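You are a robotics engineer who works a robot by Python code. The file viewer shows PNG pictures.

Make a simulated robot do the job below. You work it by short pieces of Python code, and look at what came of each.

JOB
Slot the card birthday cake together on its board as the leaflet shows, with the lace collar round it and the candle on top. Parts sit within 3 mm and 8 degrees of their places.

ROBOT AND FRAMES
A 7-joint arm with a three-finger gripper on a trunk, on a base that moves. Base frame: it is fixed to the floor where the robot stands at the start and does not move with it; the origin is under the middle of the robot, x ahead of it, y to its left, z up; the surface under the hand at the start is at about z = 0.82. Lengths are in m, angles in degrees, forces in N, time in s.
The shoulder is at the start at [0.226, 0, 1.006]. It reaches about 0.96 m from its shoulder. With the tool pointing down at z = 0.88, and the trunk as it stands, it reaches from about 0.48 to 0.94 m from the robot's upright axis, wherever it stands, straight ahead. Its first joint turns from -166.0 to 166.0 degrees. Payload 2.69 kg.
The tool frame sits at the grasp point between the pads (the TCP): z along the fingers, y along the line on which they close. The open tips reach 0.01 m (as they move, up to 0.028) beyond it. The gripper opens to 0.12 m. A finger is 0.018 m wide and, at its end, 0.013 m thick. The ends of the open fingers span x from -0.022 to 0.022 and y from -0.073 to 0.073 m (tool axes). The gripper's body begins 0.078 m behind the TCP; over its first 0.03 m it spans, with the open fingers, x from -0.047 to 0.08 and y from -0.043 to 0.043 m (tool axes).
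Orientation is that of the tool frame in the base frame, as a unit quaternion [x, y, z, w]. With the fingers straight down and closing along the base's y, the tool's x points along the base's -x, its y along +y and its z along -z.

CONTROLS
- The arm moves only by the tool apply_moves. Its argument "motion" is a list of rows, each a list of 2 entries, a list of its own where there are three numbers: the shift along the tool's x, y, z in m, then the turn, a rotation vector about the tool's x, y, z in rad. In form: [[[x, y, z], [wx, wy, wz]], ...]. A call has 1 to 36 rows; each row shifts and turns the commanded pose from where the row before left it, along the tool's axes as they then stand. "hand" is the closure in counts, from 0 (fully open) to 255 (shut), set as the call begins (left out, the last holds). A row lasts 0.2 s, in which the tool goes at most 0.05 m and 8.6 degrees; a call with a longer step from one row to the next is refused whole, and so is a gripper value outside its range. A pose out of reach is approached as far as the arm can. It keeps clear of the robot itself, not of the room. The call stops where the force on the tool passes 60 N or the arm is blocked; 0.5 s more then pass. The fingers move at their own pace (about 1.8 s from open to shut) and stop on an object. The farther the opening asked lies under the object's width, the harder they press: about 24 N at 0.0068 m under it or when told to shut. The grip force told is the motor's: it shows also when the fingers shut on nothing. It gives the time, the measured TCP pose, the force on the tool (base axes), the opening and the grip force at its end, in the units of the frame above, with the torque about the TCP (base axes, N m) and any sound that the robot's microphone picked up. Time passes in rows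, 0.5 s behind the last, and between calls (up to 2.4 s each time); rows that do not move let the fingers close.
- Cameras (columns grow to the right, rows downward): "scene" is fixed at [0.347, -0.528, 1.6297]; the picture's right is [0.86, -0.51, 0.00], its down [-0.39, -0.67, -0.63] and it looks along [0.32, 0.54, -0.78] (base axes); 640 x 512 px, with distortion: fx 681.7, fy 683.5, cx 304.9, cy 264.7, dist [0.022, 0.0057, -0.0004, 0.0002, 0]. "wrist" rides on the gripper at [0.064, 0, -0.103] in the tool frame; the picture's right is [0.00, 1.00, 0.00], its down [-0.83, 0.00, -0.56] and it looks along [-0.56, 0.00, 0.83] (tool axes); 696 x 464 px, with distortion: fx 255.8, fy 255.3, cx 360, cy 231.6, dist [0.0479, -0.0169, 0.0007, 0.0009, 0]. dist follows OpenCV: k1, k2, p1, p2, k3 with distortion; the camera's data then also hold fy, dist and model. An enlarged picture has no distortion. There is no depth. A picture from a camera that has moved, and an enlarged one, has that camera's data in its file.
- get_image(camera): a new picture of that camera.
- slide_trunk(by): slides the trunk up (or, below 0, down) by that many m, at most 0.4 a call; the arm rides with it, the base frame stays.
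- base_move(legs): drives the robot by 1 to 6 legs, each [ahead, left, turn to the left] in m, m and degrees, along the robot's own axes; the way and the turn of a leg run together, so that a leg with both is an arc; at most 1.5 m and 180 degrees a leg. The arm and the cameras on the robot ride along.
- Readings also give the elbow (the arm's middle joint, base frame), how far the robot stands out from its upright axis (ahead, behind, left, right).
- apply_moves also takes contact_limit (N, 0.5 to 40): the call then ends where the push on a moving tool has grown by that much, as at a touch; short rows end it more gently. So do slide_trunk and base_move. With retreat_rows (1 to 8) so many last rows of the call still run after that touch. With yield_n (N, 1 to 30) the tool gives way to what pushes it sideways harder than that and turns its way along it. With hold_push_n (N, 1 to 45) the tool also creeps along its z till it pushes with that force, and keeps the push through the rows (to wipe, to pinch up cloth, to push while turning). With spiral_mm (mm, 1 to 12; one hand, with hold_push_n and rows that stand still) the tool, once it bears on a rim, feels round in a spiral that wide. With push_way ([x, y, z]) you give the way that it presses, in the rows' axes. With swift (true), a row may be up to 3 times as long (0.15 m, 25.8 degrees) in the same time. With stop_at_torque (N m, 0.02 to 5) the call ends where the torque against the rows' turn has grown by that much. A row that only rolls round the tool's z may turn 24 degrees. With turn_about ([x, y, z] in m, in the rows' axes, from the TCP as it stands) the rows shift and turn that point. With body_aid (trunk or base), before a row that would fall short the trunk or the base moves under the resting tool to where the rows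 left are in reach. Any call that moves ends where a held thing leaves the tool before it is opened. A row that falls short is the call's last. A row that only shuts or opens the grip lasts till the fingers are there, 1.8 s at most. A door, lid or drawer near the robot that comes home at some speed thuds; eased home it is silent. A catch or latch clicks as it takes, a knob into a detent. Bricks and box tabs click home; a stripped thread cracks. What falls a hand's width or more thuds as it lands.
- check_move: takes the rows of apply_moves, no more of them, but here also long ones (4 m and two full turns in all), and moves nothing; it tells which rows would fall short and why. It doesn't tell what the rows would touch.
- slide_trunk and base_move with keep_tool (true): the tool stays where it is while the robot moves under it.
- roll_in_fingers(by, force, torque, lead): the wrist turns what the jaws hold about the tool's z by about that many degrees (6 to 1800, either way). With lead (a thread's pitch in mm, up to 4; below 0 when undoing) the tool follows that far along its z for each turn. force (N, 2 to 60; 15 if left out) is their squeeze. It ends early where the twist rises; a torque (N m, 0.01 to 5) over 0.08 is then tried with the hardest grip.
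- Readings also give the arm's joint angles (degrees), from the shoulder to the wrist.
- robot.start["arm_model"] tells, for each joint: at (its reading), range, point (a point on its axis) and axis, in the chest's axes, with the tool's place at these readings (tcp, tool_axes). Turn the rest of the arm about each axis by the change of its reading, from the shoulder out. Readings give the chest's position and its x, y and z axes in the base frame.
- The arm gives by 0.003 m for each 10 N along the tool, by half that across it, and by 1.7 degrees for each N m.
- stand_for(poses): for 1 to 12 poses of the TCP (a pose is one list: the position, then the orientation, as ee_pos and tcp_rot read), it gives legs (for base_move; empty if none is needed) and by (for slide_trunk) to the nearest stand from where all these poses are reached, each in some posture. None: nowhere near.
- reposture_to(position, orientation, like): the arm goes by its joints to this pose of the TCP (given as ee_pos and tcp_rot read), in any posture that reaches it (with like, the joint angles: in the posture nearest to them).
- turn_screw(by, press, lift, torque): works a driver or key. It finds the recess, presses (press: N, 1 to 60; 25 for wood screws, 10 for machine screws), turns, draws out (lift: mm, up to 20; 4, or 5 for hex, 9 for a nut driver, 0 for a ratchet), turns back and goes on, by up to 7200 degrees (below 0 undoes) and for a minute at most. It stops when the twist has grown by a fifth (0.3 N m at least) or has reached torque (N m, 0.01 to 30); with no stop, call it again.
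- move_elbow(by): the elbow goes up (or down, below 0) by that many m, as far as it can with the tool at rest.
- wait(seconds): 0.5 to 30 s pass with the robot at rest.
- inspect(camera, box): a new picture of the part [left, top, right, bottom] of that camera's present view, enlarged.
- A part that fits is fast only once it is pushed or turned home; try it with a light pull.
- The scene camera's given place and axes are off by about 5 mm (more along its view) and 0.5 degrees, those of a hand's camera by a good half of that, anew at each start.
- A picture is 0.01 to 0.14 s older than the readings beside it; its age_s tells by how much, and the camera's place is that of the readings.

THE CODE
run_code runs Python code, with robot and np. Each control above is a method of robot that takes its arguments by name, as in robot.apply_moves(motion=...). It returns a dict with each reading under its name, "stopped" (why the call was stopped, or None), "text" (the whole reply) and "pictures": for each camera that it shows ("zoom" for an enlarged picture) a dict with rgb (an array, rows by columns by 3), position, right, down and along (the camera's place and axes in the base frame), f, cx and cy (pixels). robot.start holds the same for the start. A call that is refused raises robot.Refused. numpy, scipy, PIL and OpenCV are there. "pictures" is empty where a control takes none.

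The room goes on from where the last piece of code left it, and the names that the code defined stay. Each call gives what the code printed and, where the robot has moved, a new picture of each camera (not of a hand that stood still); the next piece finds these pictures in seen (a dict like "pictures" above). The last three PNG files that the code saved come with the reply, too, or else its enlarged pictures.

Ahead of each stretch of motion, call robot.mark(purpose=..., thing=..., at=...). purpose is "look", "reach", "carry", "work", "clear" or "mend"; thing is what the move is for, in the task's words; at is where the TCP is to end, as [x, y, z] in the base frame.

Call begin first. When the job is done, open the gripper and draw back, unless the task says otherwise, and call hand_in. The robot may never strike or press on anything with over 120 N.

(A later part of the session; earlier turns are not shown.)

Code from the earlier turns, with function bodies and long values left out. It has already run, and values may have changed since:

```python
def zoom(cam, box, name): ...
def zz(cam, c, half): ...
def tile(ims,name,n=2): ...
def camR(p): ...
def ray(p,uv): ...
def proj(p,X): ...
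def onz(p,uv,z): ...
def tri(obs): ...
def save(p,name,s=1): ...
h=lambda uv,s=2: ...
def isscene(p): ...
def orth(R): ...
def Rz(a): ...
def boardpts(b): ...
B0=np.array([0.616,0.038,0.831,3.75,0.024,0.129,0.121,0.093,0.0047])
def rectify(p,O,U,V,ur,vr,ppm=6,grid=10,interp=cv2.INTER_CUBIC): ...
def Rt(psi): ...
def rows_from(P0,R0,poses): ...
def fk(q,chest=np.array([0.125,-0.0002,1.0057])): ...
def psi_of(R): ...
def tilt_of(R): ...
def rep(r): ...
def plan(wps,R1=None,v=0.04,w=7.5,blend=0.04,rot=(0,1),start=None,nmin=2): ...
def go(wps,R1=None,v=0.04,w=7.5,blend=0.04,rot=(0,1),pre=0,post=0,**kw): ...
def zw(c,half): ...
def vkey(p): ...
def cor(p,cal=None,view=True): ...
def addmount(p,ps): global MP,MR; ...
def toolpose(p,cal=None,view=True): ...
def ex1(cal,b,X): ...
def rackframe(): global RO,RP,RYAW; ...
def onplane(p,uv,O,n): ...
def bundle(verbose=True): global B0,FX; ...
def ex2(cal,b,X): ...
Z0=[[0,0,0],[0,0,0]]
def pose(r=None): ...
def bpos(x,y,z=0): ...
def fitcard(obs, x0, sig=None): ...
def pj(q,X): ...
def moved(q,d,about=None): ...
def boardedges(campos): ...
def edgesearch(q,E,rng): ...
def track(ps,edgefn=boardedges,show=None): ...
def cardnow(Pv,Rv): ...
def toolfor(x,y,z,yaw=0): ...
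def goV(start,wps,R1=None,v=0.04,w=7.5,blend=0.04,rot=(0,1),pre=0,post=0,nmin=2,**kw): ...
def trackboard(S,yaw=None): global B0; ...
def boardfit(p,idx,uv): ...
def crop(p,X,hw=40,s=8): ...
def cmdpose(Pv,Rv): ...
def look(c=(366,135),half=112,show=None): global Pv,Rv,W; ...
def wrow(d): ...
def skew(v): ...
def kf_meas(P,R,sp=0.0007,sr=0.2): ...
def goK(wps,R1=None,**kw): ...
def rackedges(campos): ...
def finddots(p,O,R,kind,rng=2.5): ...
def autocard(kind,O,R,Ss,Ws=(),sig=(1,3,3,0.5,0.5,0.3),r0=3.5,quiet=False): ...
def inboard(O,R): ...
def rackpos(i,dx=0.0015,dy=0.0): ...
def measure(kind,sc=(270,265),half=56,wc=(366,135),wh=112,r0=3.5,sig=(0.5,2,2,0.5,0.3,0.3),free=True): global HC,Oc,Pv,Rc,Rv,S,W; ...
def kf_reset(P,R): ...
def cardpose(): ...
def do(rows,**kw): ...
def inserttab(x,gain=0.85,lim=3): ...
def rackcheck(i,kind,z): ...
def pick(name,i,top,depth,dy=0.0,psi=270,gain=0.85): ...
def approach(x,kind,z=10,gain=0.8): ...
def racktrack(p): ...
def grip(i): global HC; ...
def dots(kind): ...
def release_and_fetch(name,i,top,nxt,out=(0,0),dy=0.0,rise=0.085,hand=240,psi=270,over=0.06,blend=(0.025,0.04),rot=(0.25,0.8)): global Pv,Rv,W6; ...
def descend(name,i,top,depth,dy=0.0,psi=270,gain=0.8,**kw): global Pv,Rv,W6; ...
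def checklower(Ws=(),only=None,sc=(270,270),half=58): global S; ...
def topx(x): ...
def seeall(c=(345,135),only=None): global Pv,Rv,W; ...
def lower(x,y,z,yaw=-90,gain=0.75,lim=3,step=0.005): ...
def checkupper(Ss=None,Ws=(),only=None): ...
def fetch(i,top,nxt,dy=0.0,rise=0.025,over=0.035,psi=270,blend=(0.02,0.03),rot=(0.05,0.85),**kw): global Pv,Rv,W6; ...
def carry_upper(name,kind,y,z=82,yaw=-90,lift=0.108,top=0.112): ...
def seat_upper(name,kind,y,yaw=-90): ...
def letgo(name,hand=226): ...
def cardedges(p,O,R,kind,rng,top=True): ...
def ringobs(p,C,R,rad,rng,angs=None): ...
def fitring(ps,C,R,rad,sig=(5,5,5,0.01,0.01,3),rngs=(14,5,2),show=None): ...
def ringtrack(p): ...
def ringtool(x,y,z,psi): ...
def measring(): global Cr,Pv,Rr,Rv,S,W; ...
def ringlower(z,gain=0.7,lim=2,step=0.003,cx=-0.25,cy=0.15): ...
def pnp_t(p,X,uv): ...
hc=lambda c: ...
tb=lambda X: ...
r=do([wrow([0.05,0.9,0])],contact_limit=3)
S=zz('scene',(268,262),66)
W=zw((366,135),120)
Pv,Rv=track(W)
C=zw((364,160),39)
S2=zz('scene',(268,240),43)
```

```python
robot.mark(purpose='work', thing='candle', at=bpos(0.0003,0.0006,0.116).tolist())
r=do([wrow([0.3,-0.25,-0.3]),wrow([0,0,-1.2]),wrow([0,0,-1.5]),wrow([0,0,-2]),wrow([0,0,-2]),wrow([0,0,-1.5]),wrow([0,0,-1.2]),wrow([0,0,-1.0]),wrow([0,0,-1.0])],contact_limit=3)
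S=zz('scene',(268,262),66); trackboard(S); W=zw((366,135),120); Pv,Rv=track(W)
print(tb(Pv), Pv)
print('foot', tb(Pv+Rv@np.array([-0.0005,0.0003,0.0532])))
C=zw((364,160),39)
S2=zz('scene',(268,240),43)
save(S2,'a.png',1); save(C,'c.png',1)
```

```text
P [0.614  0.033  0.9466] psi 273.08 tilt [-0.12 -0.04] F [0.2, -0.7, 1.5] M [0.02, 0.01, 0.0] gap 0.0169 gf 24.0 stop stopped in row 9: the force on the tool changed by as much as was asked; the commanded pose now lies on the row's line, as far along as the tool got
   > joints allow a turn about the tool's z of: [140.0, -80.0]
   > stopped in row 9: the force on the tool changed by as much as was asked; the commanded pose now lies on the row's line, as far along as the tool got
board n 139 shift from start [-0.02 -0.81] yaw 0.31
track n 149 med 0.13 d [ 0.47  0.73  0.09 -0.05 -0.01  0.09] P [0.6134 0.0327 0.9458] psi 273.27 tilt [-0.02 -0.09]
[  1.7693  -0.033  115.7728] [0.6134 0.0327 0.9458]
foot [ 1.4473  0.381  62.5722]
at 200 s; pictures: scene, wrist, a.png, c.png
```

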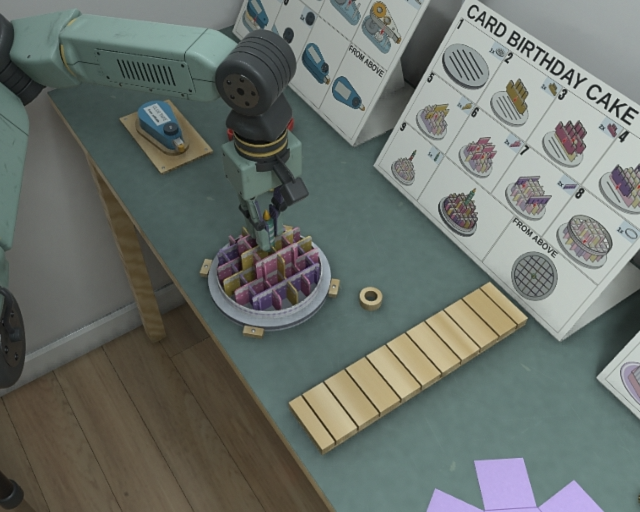

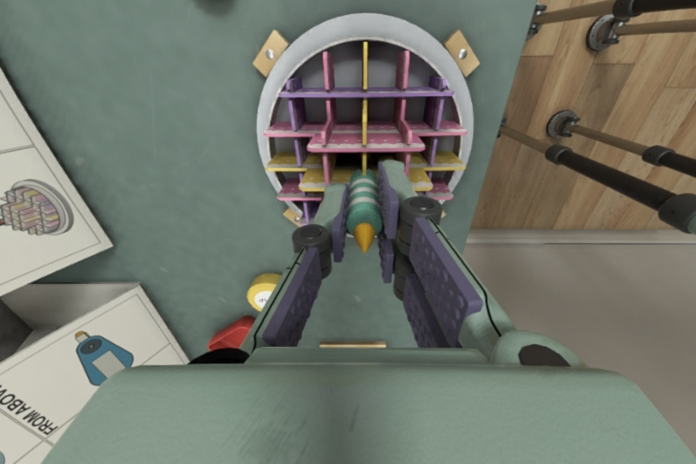

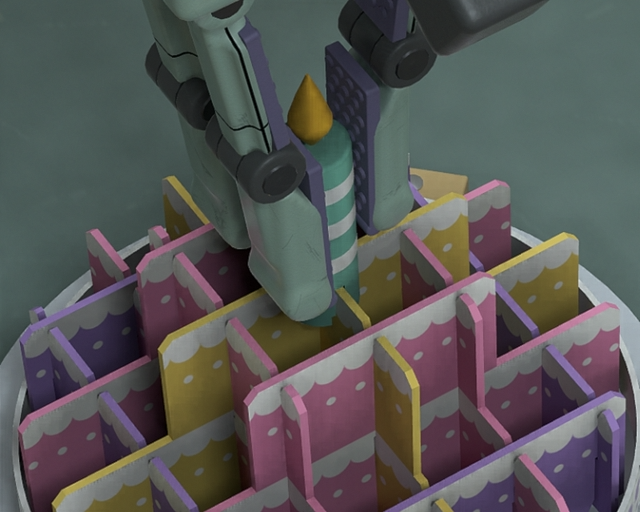

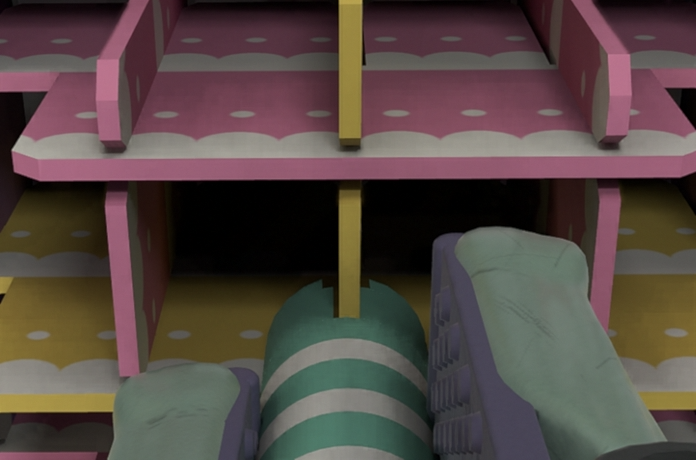

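```python
robot.mark(purpose='work', thing='candle', at=bpos(0.0003,0.0003,0.1157).tolist())
r=do([wrow([-0.6,0.1,-0.3]),wrow([-0.5,0.1,-0.5]),wrow([0,0,-1.0]),wrow([0,0,-1.0]),Z0,Z0,Z0],contact_limit=6)
S=zz('scene',(268,262),66); trackboard(S); W=zw((366,135),120); Pv,Rv=track(W)
print(tb(Pv), Pv)
print('foot', tb(Pv+Rv@np.array([-0.0005,0.0003,0.0532])))
C=zw((364,160),39)
S2=zz('scene',(268,240),43)
save(S2,'a.png',1); save(C,'c.png',1); save(S2['rgb'][220:380,240:440].copy(),'b.png',4)
```

```text
P [0.612  0.0333 0.9457] psi 273.07 tilt [ 0.08 -0.1 ] F [-0.3, -0.1, -0.5] M [0.04, 0.05, 0.02] gap 0.0169 gf 23.7 stop stopped in row 7: the force on the tool changed by as much as was asked; the commanded pose now lies on the row's line, as far along as the tool got
   > mean force: [1.19, -0.66, 5.81]
   > joints allow a turn about the tool's z of: [140.0, -80.0]
   > stopped in row 7: the force on the tool changed by as much as was asked; the commanded pose now lies on the row's line, as far along as the tool got
   actual-cmd [ 0.09 -0.12  0.02] [-0.07 -0.14 -0.17]
board n 138 shift from start [-0.04 -0.8 ] yaw 0.31
track n 146 med 0.12 d [-1.13  0.35 -0.04 -0.05 -0.03  0.08] P [0.6115 0.0327 0.9458] psi 273.29 tilt [ 0.11 -0.19]
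[ -0.0363   0.0281 115.734 ] [0.6115 0.0327 0.9458]
foot [-0.2431  0.348  62.5322]
at 202 s; pictures: scene, wrist, a.png, c.png, b.png
```

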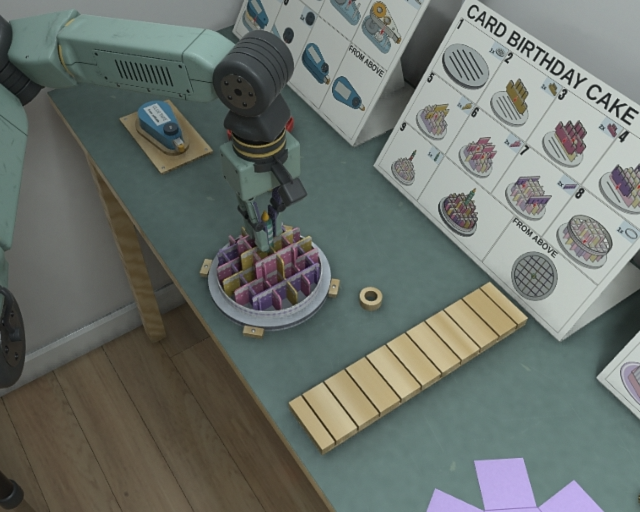

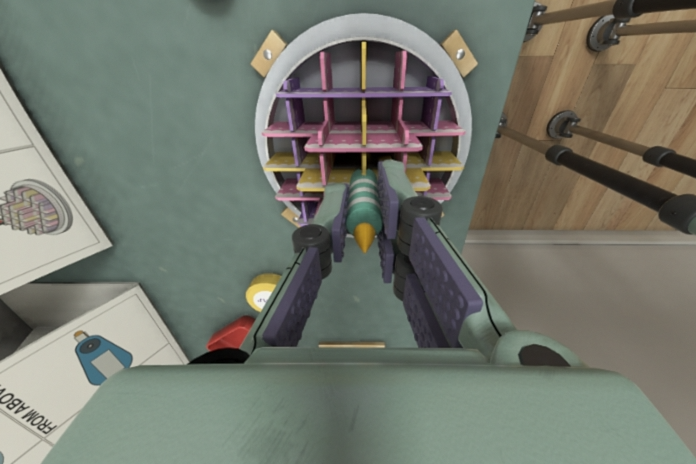

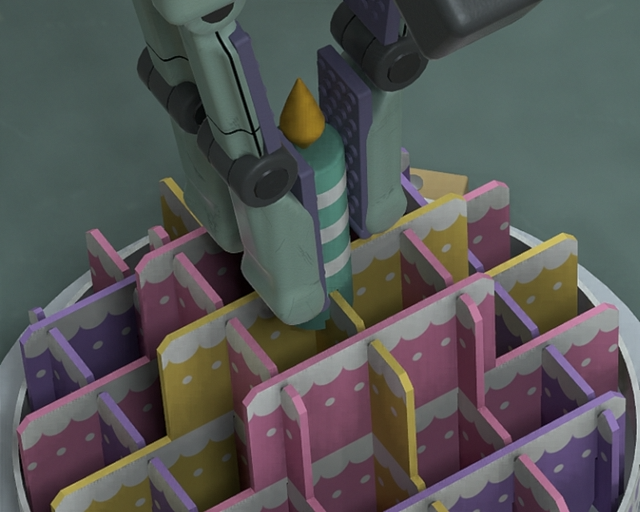

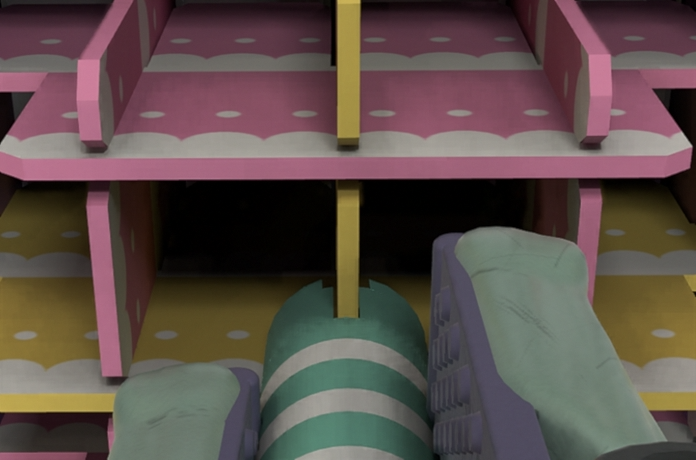

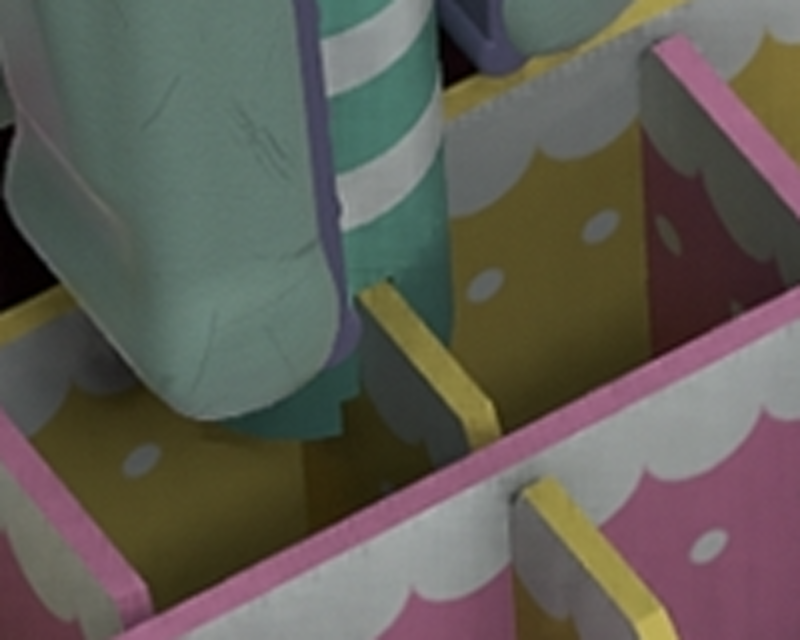

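```python
end=Pv+Rz(B0[3])@np.array([-0.03,0.05,0.14])
robot.mark(purpose='clear', thing='candle', at=end.tolist())
rows=[Z0,Z0,Z0,Z0]+[wrow(d) for d in ([0,0,4],[0,0,10],[0,0,18],[0,0,24],[0,0,26],[-6,10,24],[-11,18,18],[-9,15,11],[-4,7,5])]
print(robot.check_move(motion=rows)['text'])
r=do(rows,hand=170)
S=zz('scene',(270,262),66); trackboard(S)
S2=zz('scene',(268,240),43)
save(S,'a.png',2); save(S2,'b.png',2)
```

```text
every row is in reach
P [0.5792 0.08   1.0867] psi 273.05 tilt [ 0.19 -0.17] F [0.5, 1.4, 0.3] M [0.03, 0.03, 0.03] gap 0.0402 gf 0.1 stop None
   > joints allow a turn about the tool's z of: [130.0, -10.0]
board n 143 shift from start [-0.05 -0.76] yaw 0.31
at 206 s; pictures: scene, wrist, a.png, b.png
```

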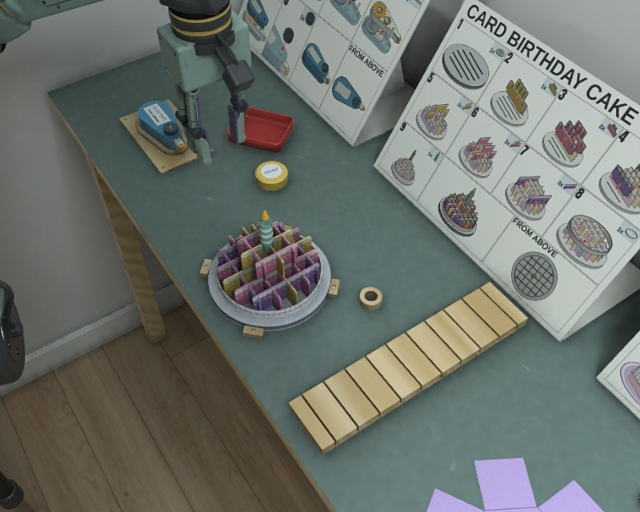

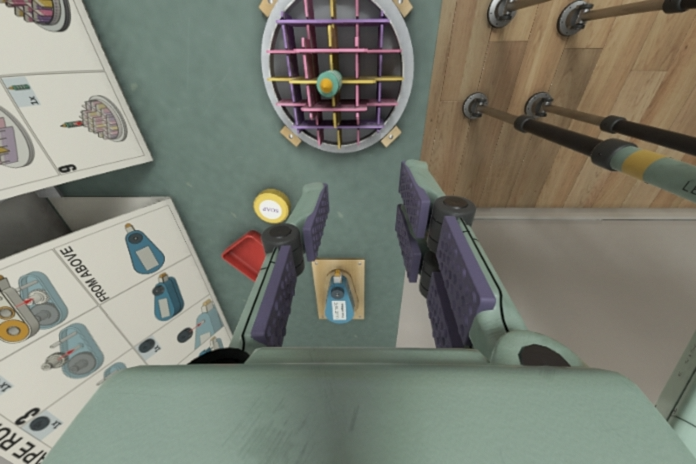

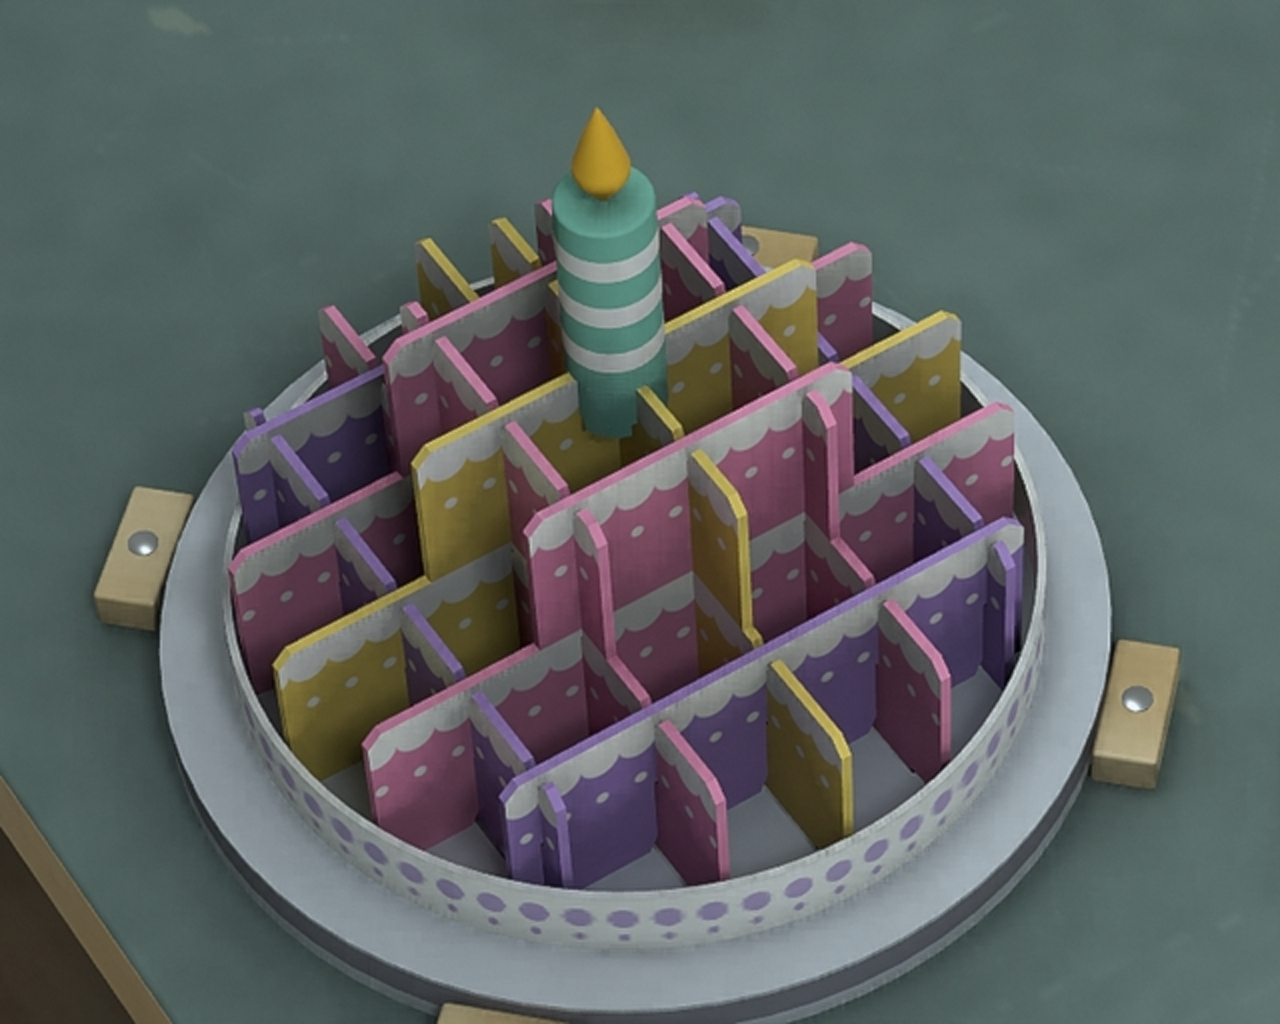

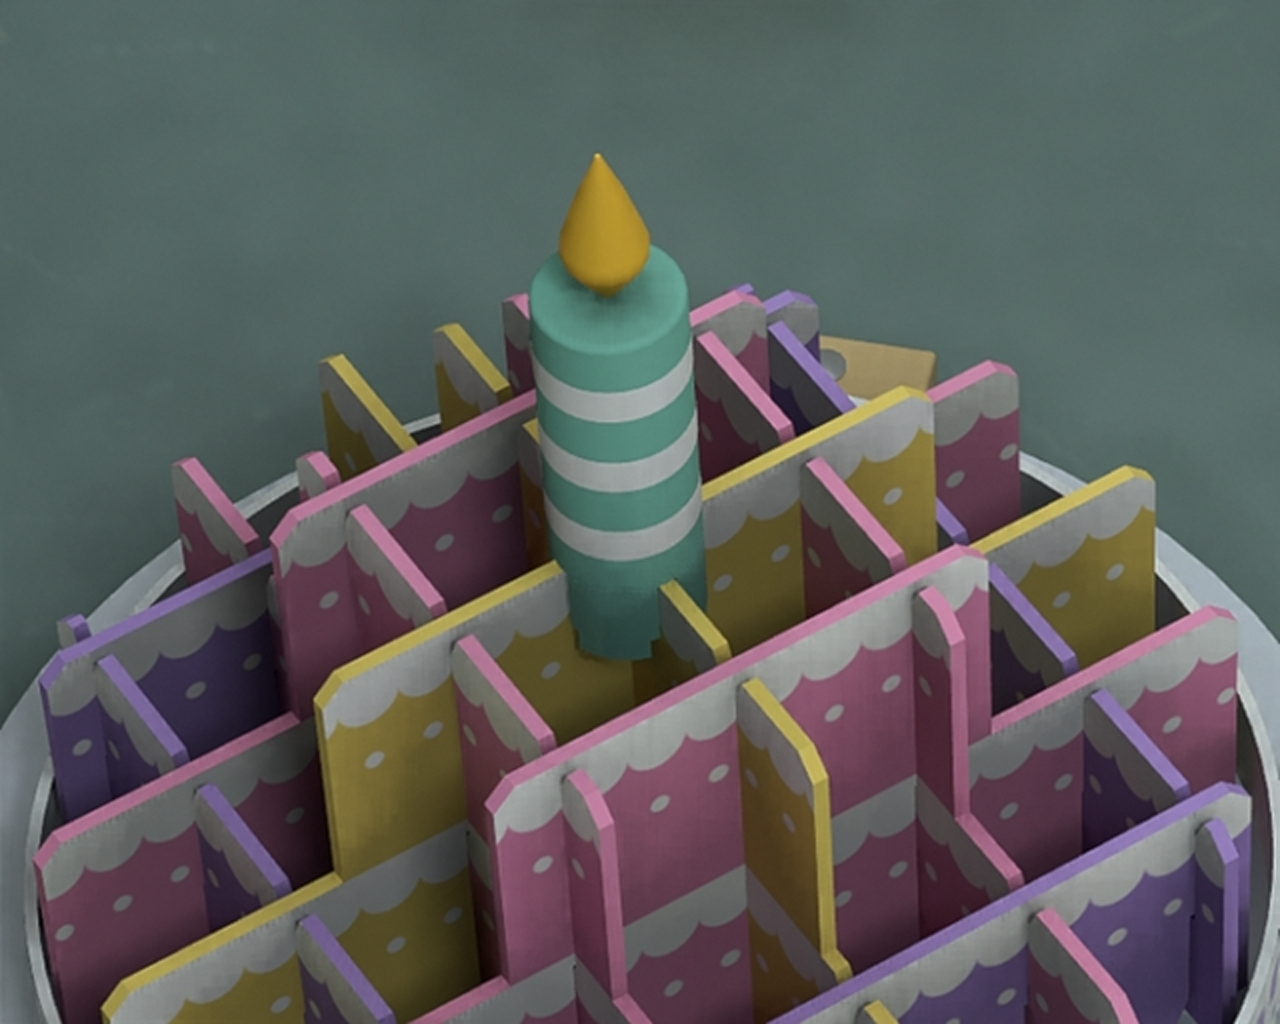

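```python
try:
    checklower(); checkupper()
except Exception as e:
    print('err',e)
L=zz('scene',(495,235),72); T=zw((340,80),80)
save(L,'a.png',2); save(T,'b.png',2)
now=robot.get_image(camera='scene')['pictures']['scene']['rgb']
st=robot.start['pictures']['scene']['rgb']
save(np.hstack([st,now]),'c.png',1)
```

```text
board n 144 shift from start [-0.01 -0.74] yaw 0.31
-48 autocard dots [5] edges [] d [-0.03  0.59  0.03  0.01 -0.18  0.02] med 0.10 max 0.35
   pose [-48.03   0.59   0.03] yaw 0.02 lean [-0.18 -0.01]
-24 autocard dots [6] edges [] d [ 0.01  0.47  0.02 -0.    0.    0.04] med 0.05 max 0.26
   pose [-23.99   0.47   0.02] yaw 0.04 lean [0. 0.]
0 autocard dots [7] edges [] d [-0.2   0.47  0.02 -0.   -0.07 -0.01] med 0.06 max 0.64
   pose [-0.2   0.47  0.02] yaw -0.01 lean [-0.07  0.  ]
24 autocard dots [5] edges [] d [-0.    0.67  0.02 -0.01  0.03  0.02] med 0.10 max 0.24
   pose [24.    0.67  0.02] yaw 0.02 lean [0.03 0.01]
48 autocard dots [2] edges [] d [-0.01  0.69  0.02 -0.01  0.06 -0.  ] med 0.09 max 0.19
   pose [47.99  0.69  0.02] yaw -0.00 lean [0.06 0.01]
upper -48 autocard dots [9] edges [] d [-0.05 -0.4   1.12  0.09 -0.23  0.05] med 0.04 max 0.21
   pose [ -0.4  -47.95   1.12] yaw -89.95 lean [-0.09  0.23]
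upper -24 autocard dots [16] edges [] d [-0.01 -0.11  0.37  0.08 -0.08  0.03] med 0.07 max 0.26
   pose [ -0.11 -23.99   0.37] yaw -89.97 lean [-0.08  0.08]
upper 0 autocard dots [13] edges [] d [ 0.09 -0.34  0.92  0.09 -0.01 -0.02] med 0.10 max 0.36
   pose [-0.34 -0.09  0.92] yaw -90.02 lean [-0.09  0.01]
upper 24 autocard dots [5] edges [] d [-0.01 -0.2  -1.28  0.11 -0.03 -0.01] med 0.10 max 0.27
   pose [-0.2  24.01  0.72] yaw -90.01 lean [-0.11  0.03]
upper 48 autocard dots [2] edges [] d [-0.01 -0.18  0.51  0.13 -0.06 -0.01] med 0.04 max 0.04
   pose [-0.18 48.01  0.51] yaw -90.00 lean [-0.13  0.06]
at 206 s; pictures: a.png, b.png, c.png
```

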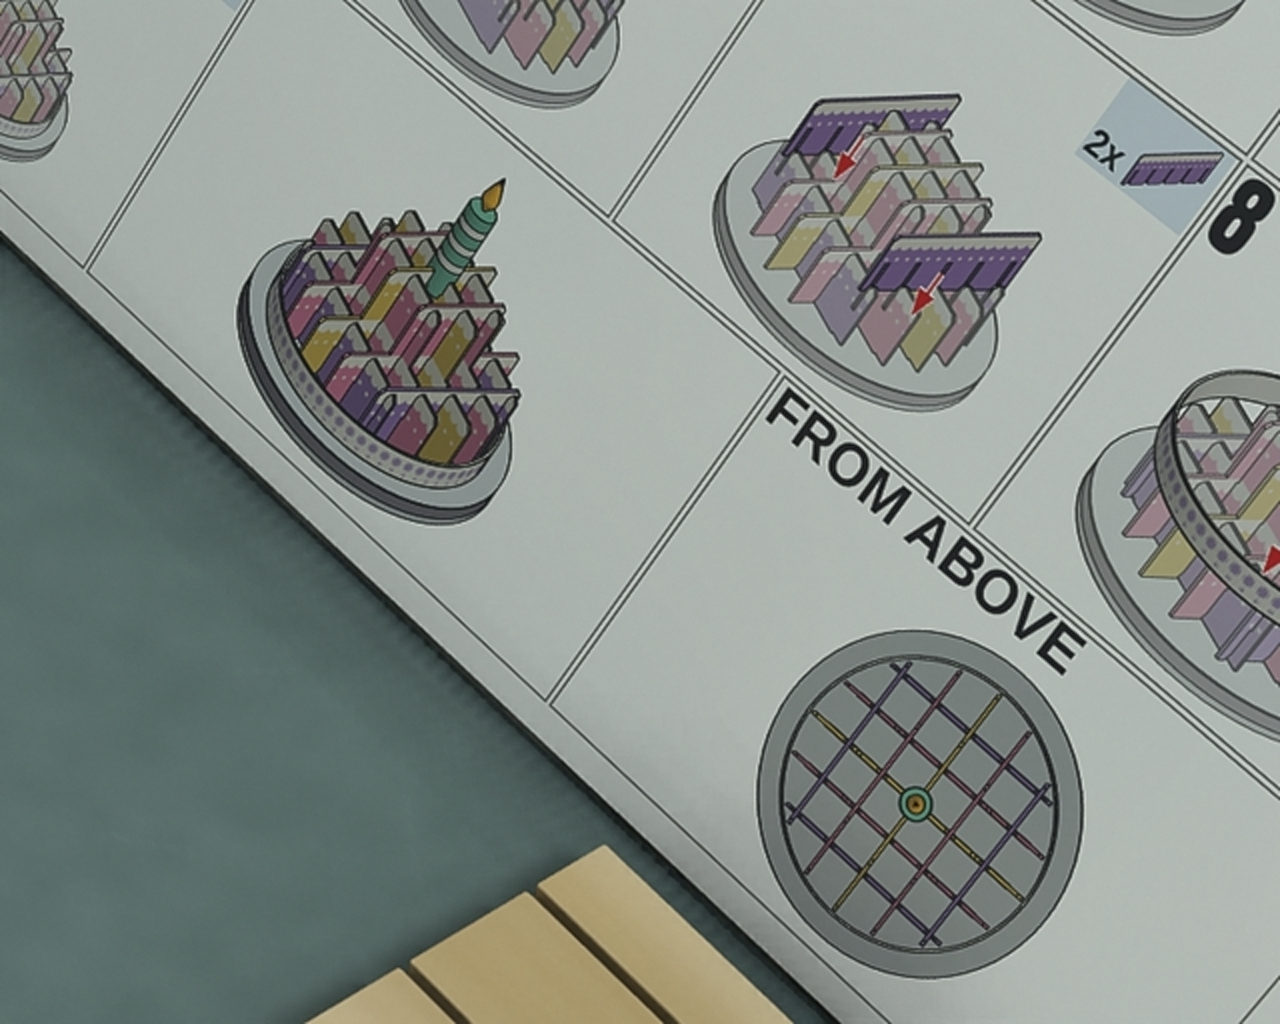

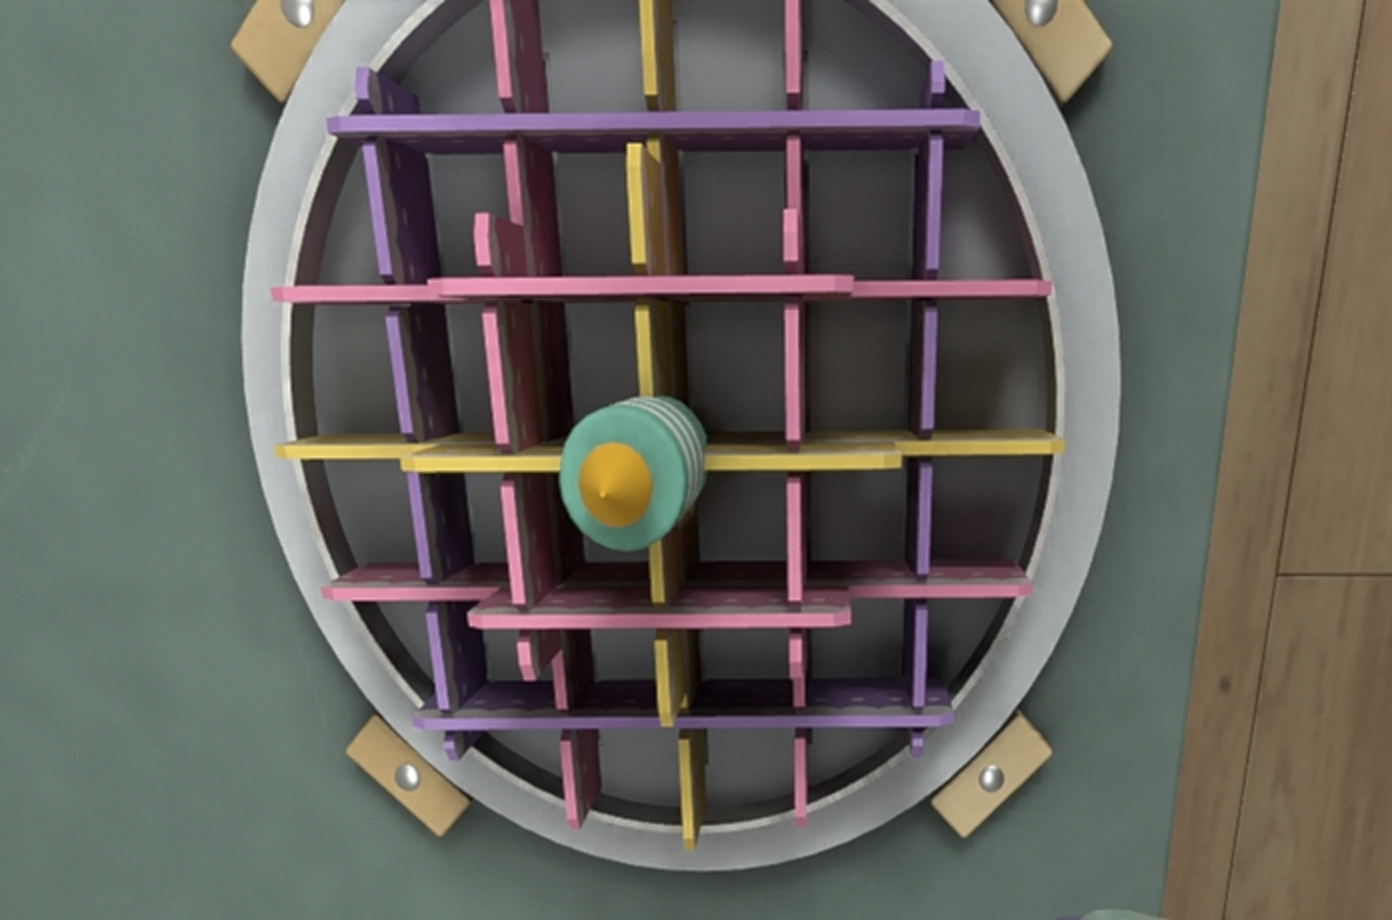

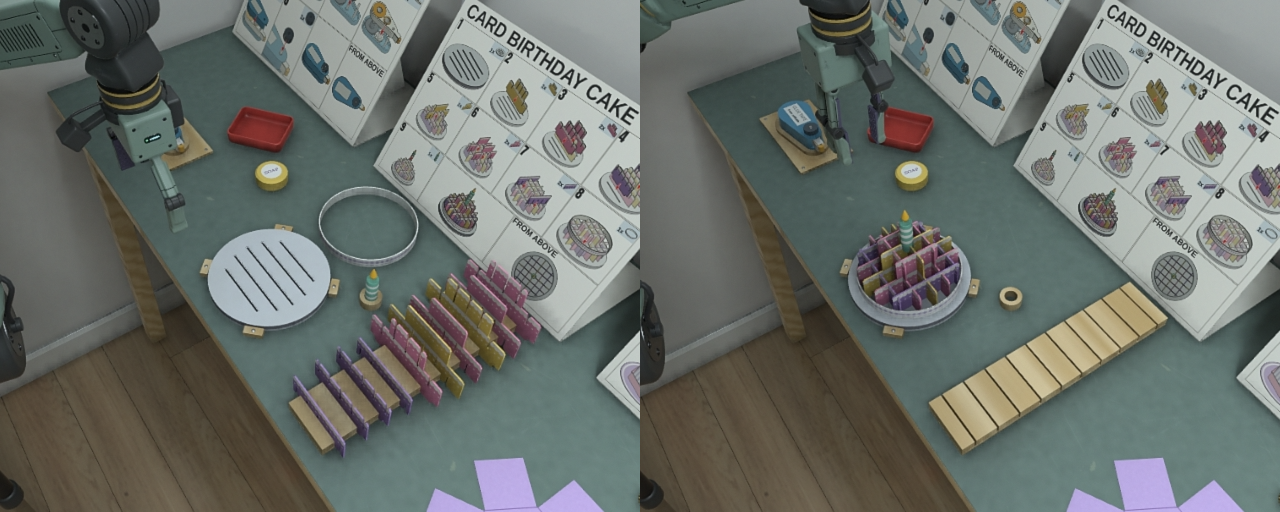

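```python
S2=zz('scene',(268,240),43)
def _ray(p,u,v):
    d=np.array(p['along'])+np.array(p['right'])*(u-p['cx'])/p['f']+np.array(p['down'])*(v-p['cy'])/p['f']
    return np.array(p['position']),d/np.linalg.norm(d)
# lean across each view: angle between world vertical and the plane through the camera, flame tip and candle foot axis
def lean(p,a,b):
    n=np.cross(_ray(p,*a)[1],_ray(p,*b)[1]);n/=np.linalg.norm(n);return n,np.degrees(np.arcsin(n[2]))
n1,l1=lean(S2,(598/2,153/2),(628/2,590/2))
n2,l2=lean(T,(603/2,496/2),(651/2,460/2))
ax=np.cross(n1,n2);ax/=np.linalg.norm(ax)*np.sign(ax[2])
print(n1,l1,n2,l2,'axis',ax,'tilt',np.degrees(np.arccos(ax[2])))
```

```text
[-0.9029  0.4297 -0.0014] -0.07893932400225226 [-0.5796  0.8149  0.    ] 0.0010095594967296248 axis [-0.0023 -0.0017  1.    ] tilt 0.16398609391770744
at 206 s; pictures: 415_zoom.png
```

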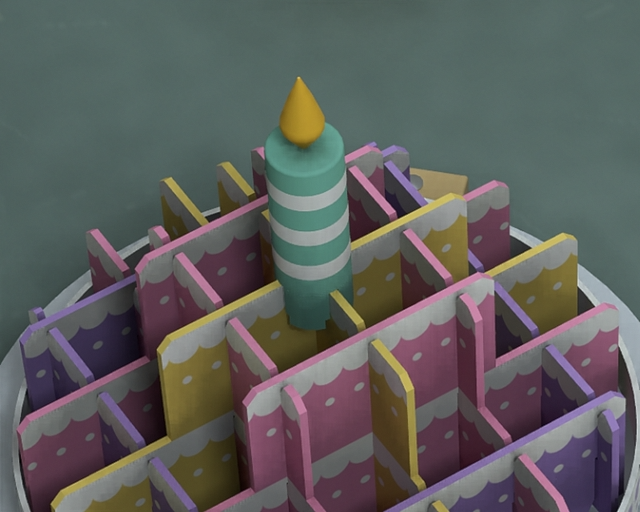

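Request:
hand_in()

```text
Handed in.
```

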